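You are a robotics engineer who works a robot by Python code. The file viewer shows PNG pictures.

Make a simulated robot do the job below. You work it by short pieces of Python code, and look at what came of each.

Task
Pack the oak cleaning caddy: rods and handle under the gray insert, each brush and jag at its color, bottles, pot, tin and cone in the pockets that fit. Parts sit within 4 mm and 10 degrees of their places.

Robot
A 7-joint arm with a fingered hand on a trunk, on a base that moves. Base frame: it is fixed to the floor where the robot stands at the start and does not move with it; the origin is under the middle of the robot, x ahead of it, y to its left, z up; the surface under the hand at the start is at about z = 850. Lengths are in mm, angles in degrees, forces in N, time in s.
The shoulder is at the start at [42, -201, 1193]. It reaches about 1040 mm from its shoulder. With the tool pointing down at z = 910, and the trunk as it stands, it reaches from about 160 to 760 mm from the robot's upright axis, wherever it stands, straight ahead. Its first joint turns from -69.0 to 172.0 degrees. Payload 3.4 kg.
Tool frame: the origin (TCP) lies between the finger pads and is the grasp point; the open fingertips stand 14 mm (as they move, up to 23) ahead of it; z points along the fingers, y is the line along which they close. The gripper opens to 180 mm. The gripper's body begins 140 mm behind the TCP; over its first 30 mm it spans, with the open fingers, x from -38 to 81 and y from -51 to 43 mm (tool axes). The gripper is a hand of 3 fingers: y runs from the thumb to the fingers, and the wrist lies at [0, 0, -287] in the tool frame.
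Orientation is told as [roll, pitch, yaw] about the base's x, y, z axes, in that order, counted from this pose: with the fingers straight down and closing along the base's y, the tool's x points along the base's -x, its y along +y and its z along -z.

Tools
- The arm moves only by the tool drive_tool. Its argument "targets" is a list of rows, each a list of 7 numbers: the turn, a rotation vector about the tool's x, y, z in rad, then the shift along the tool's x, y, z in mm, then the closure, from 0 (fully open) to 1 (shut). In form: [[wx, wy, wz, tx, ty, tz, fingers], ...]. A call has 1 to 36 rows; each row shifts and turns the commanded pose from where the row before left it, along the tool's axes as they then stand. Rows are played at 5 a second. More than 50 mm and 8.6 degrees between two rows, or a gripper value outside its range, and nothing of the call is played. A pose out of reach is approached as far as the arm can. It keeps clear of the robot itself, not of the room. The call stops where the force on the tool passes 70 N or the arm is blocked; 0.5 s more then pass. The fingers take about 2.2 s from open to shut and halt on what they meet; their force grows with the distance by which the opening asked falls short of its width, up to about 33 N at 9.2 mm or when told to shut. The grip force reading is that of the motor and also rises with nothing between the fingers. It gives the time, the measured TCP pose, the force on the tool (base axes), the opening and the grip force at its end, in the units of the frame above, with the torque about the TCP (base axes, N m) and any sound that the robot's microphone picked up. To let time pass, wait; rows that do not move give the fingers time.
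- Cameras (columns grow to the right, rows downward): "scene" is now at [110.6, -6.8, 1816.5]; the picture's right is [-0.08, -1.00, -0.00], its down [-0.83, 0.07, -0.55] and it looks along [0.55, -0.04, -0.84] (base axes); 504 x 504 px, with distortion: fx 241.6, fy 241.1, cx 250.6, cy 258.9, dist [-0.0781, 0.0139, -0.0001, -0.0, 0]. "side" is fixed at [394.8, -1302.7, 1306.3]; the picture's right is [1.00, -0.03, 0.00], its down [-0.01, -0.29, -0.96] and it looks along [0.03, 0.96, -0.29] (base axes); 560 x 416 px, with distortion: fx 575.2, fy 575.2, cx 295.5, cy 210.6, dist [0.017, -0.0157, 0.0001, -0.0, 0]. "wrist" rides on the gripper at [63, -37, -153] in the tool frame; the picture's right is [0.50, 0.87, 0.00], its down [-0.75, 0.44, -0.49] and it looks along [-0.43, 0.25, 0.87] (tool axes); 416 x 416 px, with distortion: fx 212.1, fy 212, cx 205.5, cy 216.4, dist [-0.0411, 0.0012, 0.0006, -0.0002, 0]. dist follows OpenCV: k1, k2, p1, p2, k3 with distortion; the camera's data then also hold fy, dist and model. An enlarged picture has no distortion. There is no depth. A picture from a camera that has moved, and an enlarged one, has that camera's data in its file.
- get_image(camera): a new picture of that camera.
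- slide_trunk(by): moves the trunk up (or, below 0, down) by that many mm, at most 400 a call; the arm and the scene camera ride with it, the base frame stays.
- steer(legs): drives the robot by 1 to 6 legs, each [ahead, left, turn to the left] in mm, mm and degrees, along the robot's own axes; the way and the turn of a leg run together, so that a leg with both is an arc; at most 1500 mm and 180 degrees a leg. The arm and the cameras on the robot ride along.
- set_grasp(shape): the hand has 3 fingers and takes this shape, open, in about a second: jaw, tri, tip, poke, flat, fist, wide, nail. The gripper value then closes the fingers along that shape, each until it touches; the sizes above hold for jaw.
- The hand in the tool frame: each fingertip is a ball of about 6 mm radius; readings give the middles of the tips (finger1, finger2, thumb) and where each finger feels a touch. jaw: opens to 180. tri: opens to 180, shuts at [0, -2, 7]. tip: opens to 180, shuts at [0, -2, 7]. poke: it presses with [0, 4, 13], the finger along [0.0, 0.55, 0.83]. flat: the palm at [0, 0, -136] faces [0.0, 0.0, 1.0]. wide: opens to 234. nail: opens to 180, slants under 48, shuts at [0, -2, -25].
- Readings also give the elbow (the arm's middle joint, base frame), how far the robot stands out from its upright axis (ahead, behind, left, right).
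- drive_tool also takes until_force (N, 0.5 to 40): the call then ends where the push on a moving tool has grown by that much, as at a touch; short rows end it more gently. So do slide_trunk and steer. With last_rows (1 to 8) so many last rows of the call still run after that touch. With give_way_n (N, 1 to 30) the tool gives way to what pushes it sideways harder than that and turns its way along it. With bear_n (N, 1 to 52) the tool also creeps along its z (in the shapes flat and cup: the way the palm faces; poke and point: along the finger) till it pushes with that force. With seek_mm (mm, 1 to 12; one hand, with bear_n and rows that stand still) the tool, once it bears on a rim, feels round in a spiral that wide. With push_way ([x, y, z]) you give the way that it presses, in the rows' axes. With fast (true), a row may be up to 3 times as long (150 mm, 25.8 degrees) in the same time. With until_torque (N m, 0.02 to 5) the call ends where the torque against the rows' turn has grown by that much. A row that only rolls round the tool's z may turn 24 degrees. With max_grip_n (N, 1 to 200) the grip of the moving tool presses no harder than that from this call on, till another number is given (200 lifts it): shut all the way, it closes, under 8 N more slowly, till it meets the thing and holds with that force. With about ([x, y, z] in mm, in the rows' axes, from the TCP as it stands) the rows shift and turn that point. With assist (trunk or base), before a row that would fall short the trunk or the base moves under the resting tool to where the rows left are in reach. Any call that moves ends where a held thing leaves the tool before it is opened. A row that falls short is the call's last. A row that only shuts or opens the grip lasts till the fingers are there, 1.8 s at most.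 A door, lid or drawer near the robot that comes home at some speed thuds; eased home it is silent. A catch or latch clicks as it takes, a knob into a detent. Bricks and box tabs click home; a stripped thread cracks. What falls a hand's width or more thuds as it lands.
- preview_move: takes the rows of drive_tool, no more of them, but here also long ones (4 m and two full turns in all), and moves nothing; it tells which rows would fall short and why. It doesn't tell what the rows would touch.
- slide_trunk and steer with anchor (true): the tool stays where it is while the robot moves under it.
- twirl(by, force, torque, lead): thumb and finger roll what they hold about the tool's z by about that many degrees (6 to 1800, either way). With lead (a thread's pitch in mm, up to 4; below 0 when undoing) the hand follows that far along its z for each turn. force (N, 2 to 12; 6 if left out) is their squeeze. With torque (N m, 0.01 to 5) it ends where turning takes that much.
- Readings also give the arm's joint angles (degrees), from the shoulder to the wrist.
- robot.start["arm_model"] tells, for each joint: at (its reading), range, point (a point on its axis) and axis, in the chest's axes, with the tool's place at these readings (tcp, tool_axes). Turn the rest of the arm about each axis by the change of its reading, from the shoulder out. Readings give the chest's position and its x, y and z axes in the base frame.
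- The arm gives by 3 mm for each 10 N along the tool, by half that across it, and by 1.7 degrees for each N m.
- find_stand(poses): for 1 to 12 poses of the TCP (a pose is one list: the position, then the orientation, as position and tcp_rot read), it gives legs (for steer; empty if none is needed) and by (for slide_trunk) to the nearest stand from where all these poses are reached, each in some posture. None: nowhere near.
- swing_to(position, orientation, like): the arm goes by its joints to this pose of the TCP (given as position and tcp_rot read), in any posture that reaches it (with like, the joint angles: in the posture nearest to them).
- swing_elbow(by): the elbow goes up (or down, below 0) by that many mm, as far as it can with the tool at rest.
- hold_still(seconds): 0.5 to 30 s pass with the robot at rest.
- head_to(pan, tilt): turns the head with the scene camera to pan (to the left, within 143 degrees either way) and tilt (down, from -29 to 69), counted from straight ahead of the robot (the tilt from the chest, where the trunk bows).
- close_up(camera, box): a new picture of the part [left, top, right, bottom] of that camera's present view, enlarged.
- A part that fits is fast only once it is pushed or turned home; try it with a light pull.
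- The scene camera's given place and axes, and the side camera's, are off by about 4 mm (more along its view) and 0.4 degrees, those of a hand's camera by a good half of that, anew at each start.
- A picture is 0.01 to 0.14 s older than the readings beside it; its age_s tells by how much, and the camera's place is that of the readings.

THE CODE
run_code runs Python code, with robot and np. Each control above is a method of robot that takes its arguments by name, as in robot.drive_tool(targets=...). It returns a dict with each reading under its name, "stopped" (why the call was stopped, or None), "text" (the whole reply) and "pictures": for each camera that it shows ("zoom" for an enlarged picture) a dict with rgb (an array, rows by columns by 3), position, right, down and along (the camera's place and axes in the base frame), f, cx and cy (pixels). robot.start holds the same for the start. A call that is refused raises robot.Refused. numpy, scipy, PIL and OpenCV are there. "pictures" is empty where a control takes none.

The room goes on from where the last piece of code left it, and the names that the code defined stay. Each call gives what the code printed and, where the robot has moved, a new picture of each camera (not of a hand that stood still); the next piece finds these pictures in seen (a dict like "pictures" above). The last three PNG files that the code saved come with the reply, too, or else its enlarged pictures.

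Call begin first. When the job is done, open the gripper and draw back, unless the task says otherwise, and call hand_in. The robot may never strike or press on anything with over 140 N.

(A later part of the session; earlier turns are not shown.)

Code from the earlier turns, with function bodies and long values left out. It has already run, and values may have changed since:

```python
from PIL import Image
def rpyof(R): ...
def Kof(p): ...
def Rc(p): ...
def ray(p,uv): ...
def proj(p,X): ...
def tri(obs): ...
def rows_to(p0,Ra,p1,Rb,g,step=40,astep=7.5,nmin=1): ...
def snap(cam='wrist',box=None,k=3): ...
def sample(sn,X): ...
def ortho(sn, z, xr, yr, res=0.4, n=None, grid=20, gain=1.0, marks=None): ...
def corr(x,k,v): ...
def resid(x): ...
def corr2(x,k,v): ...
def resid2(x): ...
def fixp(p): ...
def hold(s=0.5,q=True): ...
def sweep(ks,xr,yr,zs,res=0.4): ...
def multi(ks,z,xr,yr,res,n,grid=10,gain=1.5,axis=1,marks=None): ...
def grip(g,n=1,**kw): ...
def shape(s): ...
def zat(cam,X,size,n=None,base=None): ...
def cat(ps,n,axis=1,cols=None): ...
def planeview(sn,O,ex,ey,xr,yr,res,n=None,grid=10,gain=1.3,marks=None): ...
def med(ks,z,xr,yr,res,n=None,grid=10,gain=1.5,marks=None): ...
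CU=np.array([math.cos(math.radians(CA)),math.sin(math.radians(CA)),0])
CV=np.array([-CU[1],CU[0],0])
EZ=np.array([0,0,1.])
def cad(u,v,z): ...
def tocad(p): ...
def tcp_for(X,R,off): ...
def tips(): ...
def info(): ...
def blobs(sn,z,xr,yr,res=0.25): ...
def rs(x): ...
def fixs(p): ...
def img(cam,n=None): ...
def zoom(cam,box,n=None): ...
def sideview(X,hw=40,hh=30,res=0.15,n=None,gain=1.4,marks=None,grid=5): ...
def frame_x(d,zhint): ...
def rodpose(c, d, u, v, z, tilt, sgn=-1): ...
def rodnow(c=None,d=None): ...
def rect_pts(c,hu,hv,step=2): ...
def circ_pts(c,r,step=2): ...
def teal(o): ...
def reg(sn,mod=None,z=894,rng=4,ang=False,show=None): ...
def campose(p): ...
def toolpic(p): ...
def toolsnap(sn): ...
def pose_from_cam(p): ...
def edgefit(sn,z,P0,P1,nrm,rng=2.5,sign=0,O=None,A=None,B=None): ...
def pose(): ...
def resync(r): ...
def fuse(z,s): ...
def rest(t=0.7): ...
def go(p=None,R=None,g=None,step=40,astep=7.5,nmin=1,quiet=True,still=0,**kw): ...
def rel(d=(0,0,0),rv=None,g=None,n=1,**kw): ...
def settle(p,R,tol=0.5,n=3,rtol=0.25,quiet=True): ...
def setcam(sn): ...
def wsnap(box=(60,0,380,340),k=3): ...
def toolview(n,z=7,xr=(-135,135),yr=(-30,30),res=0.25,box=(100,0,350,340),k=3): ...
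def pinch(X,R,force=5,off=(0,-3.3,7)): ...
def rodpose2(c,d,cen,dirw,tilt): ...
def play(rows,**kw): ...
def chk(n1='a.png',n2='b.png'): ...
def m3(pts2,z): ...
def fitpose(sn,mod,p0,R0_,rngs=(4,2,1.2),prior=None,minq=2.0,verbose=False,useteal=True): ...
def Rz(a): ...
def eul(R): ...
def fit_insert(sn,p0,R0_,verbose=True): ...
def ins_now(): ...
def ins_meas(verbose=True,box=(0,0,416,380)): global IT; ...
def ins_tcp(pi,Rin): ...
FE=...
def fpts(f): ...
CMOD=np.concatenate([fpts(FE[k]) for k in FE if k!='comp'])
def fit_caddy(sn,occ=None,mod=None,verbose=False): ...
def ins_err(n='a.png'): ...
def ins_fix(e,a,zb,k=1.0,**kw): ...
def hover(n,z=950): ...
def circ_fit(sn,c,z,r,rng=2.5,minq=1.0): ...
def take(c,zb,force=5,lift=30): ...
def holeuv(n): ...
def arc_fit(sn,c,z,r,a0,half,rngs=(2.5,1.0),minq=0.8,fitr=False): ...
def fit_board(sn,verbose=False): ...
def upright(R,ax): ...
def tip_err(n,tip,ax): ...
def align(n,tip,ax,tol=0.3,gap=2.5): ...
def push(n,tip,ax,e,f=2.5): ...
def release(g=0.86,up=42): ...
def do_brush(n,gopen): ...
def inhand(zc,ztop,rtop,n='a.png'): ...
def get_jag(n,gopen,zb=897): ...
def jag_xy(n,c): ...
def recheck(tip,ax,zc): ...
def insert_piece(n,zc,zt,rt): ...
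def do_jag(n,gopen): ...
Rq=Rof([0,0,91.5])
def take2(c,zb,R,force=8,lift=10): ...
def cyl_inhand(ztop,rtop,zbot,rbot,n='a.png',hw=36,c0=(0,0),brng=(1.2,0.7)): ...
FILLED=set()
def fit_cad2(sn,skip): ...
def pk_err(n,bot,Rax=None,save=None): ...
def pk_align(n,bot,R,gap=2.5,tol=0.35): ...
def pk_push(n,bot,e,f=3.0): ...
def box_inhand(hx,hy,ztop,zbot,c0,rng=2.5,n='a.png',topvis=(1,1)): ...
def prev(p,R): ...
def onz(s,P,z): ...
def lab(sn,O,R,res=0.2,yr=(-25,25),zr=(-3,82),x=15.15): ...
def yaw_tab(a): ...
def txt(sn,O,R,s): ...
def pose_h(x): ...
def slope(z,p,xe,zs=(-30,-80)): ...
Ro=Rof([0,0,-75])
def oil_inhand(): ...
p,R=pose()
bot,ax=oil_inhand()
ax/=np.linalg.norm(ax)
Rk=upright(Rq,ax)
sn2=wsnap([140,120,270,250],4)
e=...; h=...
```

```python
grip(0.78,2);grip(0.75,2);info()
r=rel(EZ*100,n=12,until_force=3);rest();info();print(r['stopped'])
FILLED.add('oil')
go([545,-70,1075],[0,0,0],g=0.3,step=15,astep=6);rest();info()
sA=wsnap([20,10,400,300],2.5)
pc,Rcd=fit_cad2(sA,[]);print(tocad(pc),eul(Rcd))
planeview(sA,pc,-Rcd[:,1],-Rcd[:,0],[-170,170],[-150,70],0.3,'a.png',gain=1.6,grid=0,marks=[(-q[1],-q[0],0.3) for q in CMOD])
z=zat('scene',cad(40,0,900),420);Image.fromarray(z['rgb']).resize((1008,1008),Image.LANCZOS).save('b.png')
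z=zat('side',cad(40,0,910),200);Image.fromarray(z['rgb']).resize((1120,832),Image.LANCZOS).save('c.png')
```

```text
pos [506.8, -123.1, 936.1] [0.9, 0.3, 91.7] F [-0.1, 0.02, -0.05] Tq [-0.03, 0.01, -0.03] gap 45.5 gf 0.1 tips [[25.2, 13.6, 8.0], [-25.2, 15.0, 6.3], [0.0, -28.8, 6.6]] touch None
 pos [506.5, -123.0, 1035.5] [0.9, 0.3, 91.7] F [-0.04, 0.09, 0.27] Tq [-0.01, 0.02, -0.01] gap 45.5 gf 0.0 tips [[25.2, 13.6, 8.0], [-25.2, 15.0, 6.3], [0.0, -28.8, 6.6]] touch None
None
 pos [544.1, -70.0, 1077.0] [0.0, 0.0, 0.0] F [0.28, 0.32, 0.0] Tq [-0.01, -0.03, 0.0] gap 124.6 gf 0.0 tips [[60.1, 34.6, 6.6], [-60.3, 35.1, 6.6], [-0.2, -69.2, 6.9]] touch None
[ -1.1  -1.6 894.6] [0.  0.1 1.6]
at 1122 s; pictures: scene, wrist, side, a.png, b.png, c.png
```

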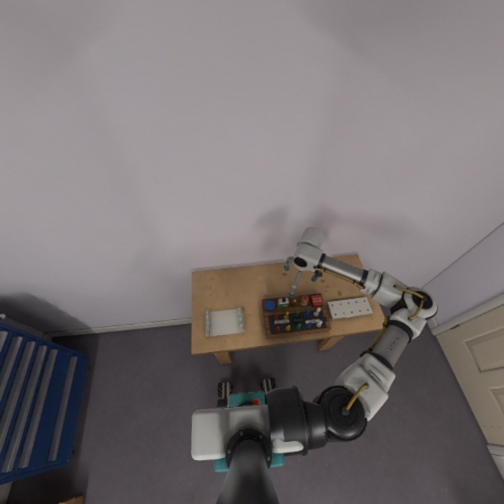

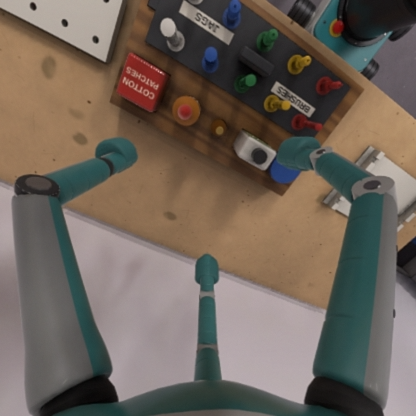

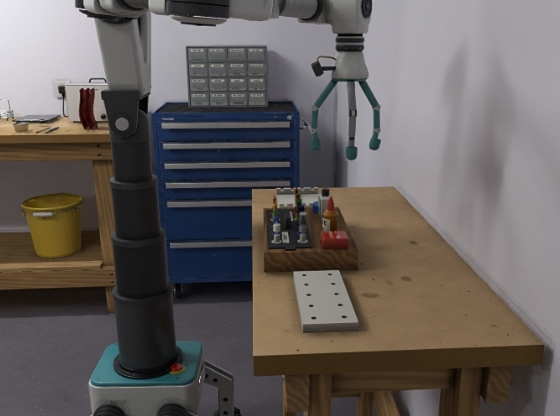

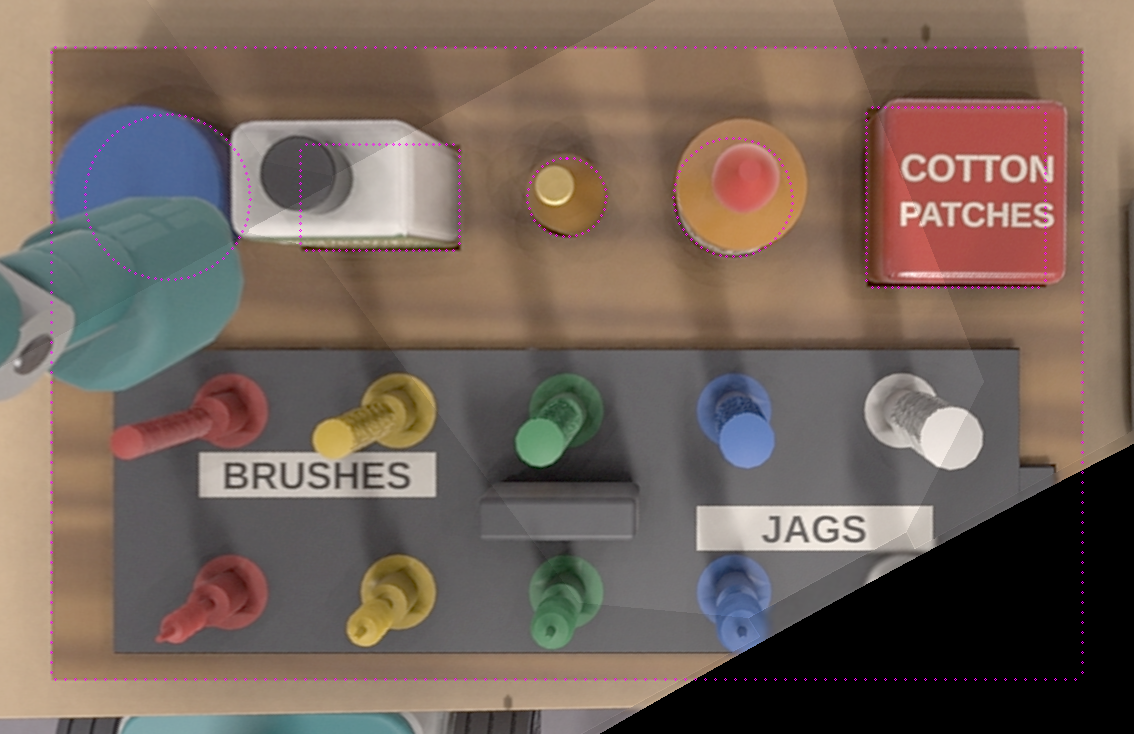

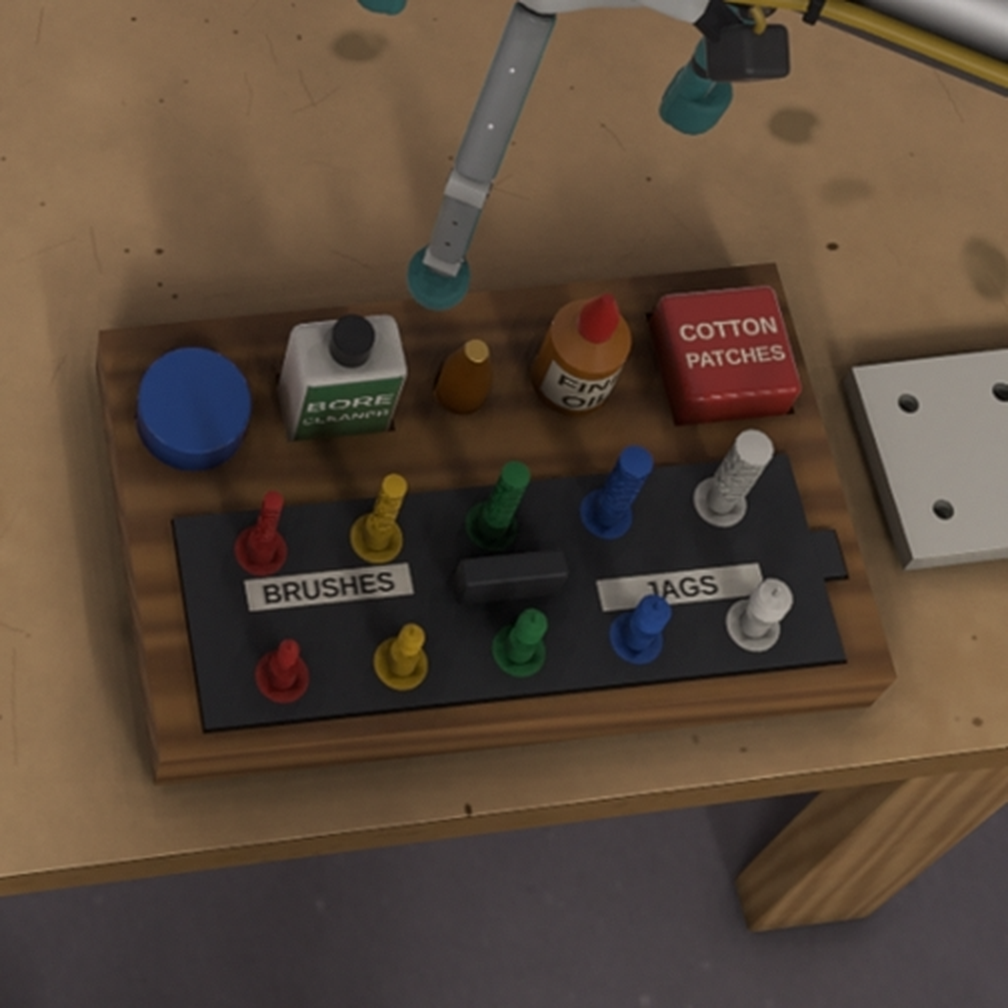

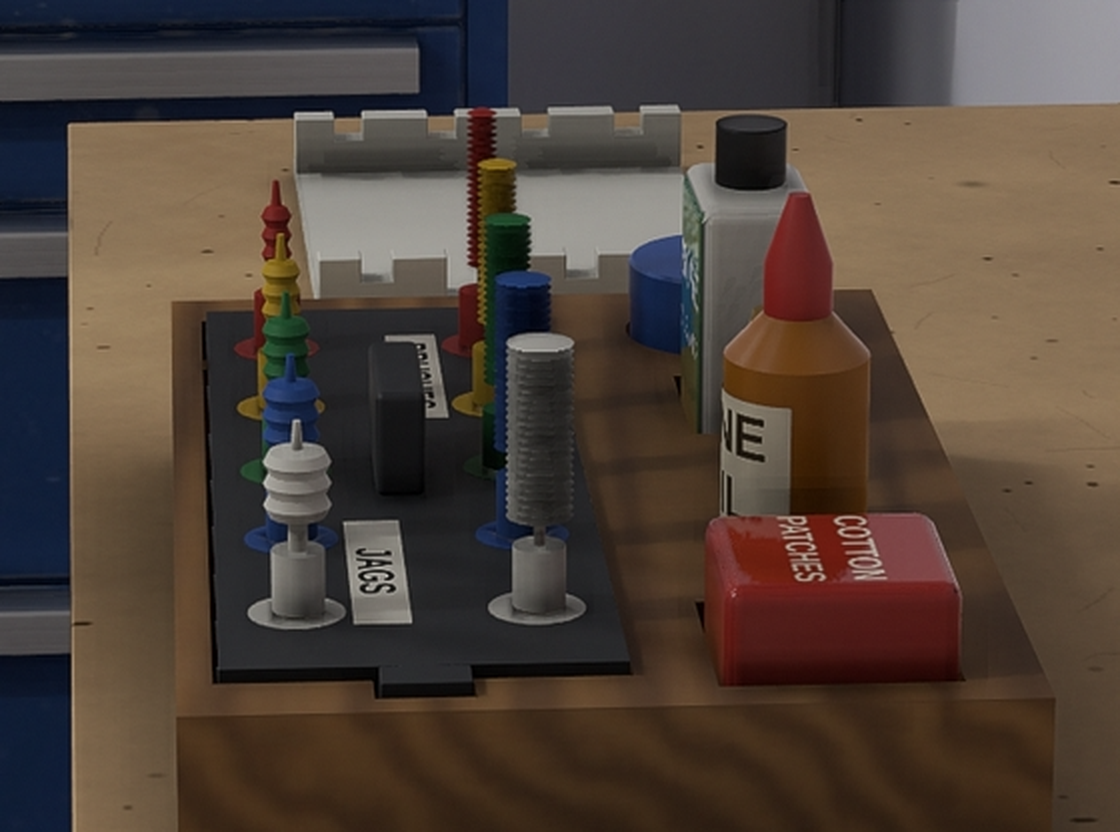

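```python
go([520,-150,1150],[0,0,0],g=0.0,step=20);hold();info()
go([470,-330,1170],[0,0,0],g=0.0,step=25);robot.hold_still(seconds=3);info()
sS=snap('scene',[180,240,400,365],4)
ortho(sS,850,[320,800],[-560,440],0.8,'a.png',grid=0,gain=1.4)
z=zat('scene',cad(40,0,900),400);Image.fromarray(z['rgb']).resize((900,900),Image.LANCZOS).save('b.png')
z=zat('side',cad(40,0,910),200);Image.fromarray(z['rgb']).resize((980,728),Image.LANCZOS).save('c.png')
```

```text
pos [521.6, -148.9, 1148.4] [0.2, -0.2, -0.1] F [0.13, -0.25, -0.2] Tq [0.01, 0.01, 0.03] gap 179.9 gf 0.0 tips [[83.2, 47.9, 6.5], [-83.6, 48.6, 7.5], [-0.3, -97.1, 7.4]] touch None
 pos [470.8, -330.9, 1166.5] [0.2, -0.2, -0.1] F [-0.5, 0.3, 0.1] Tq [-0.02, -0.01, 0.01] gap 179.9 gf 0.0 tips [[83.2, 47.9, 6.5], [-83.6, 48.6, 7.5], [-0.3, -97.1, 7.4]] touch None
at 1130 s; pictures: scene, wrist, side, a.png, b.png, c.png
```

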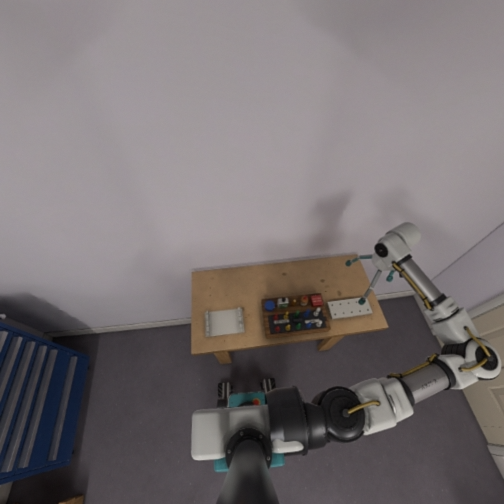

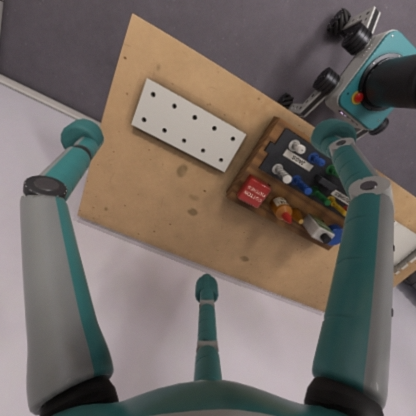

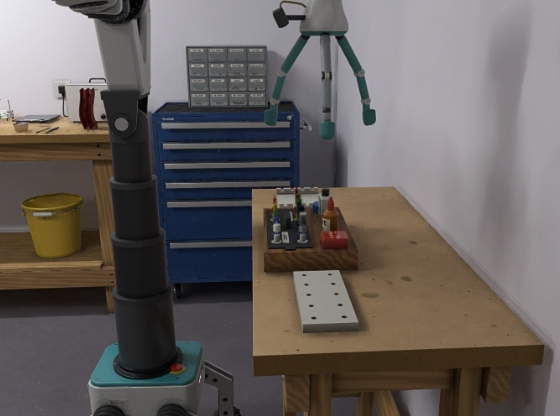

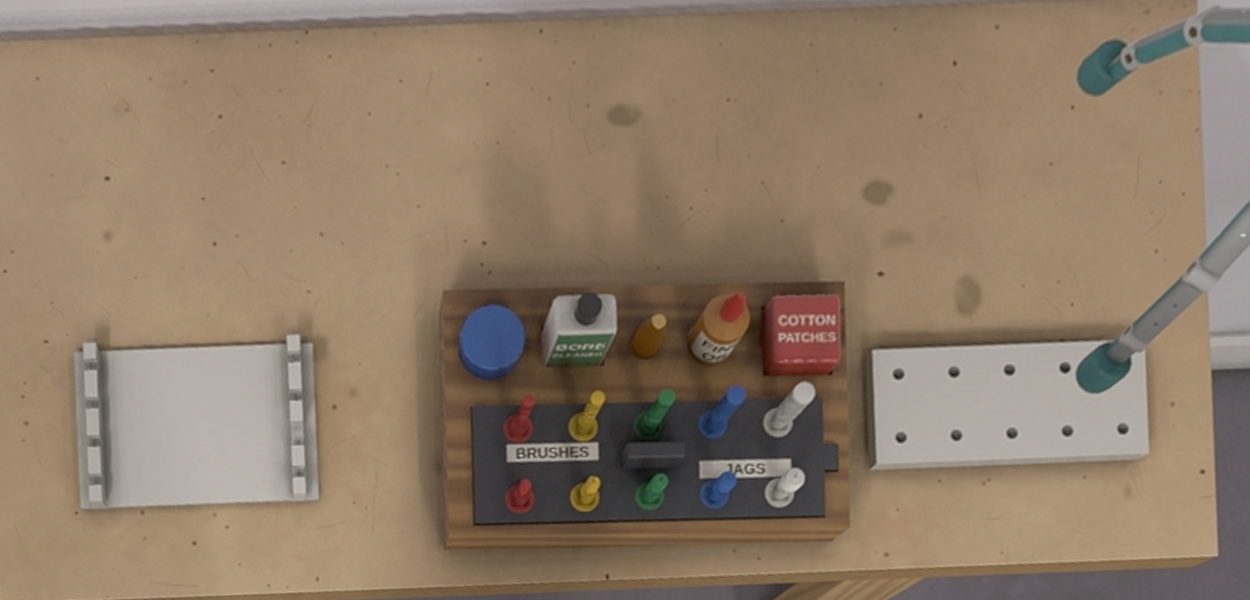

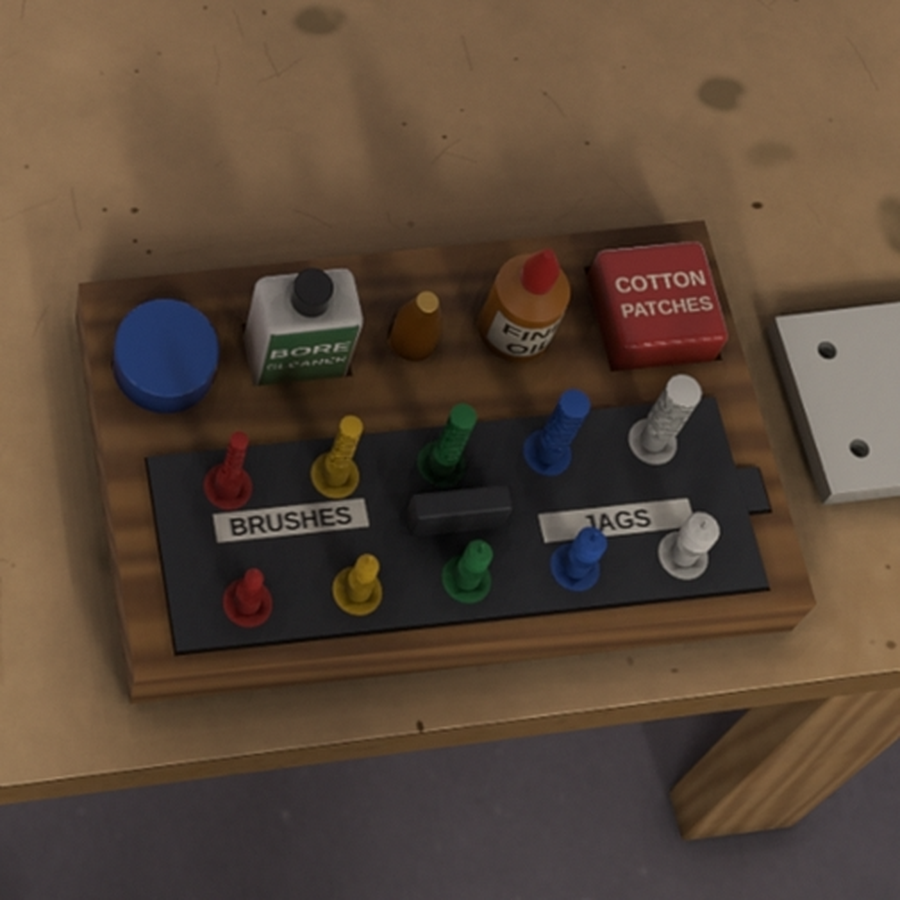

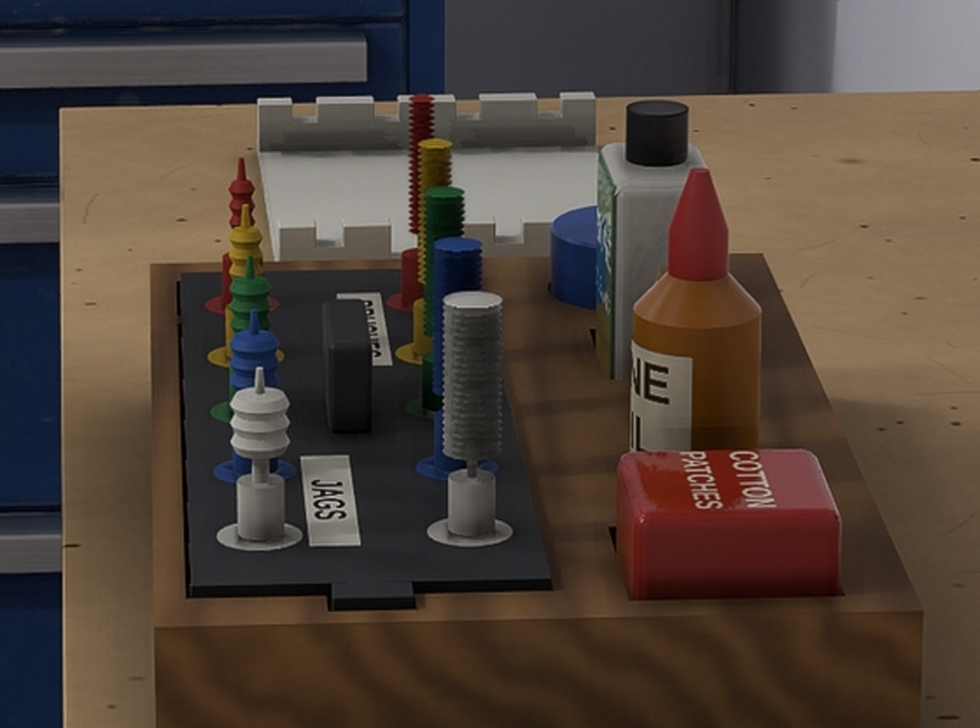

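Request:
hand_in()

```text
Handed in.
```

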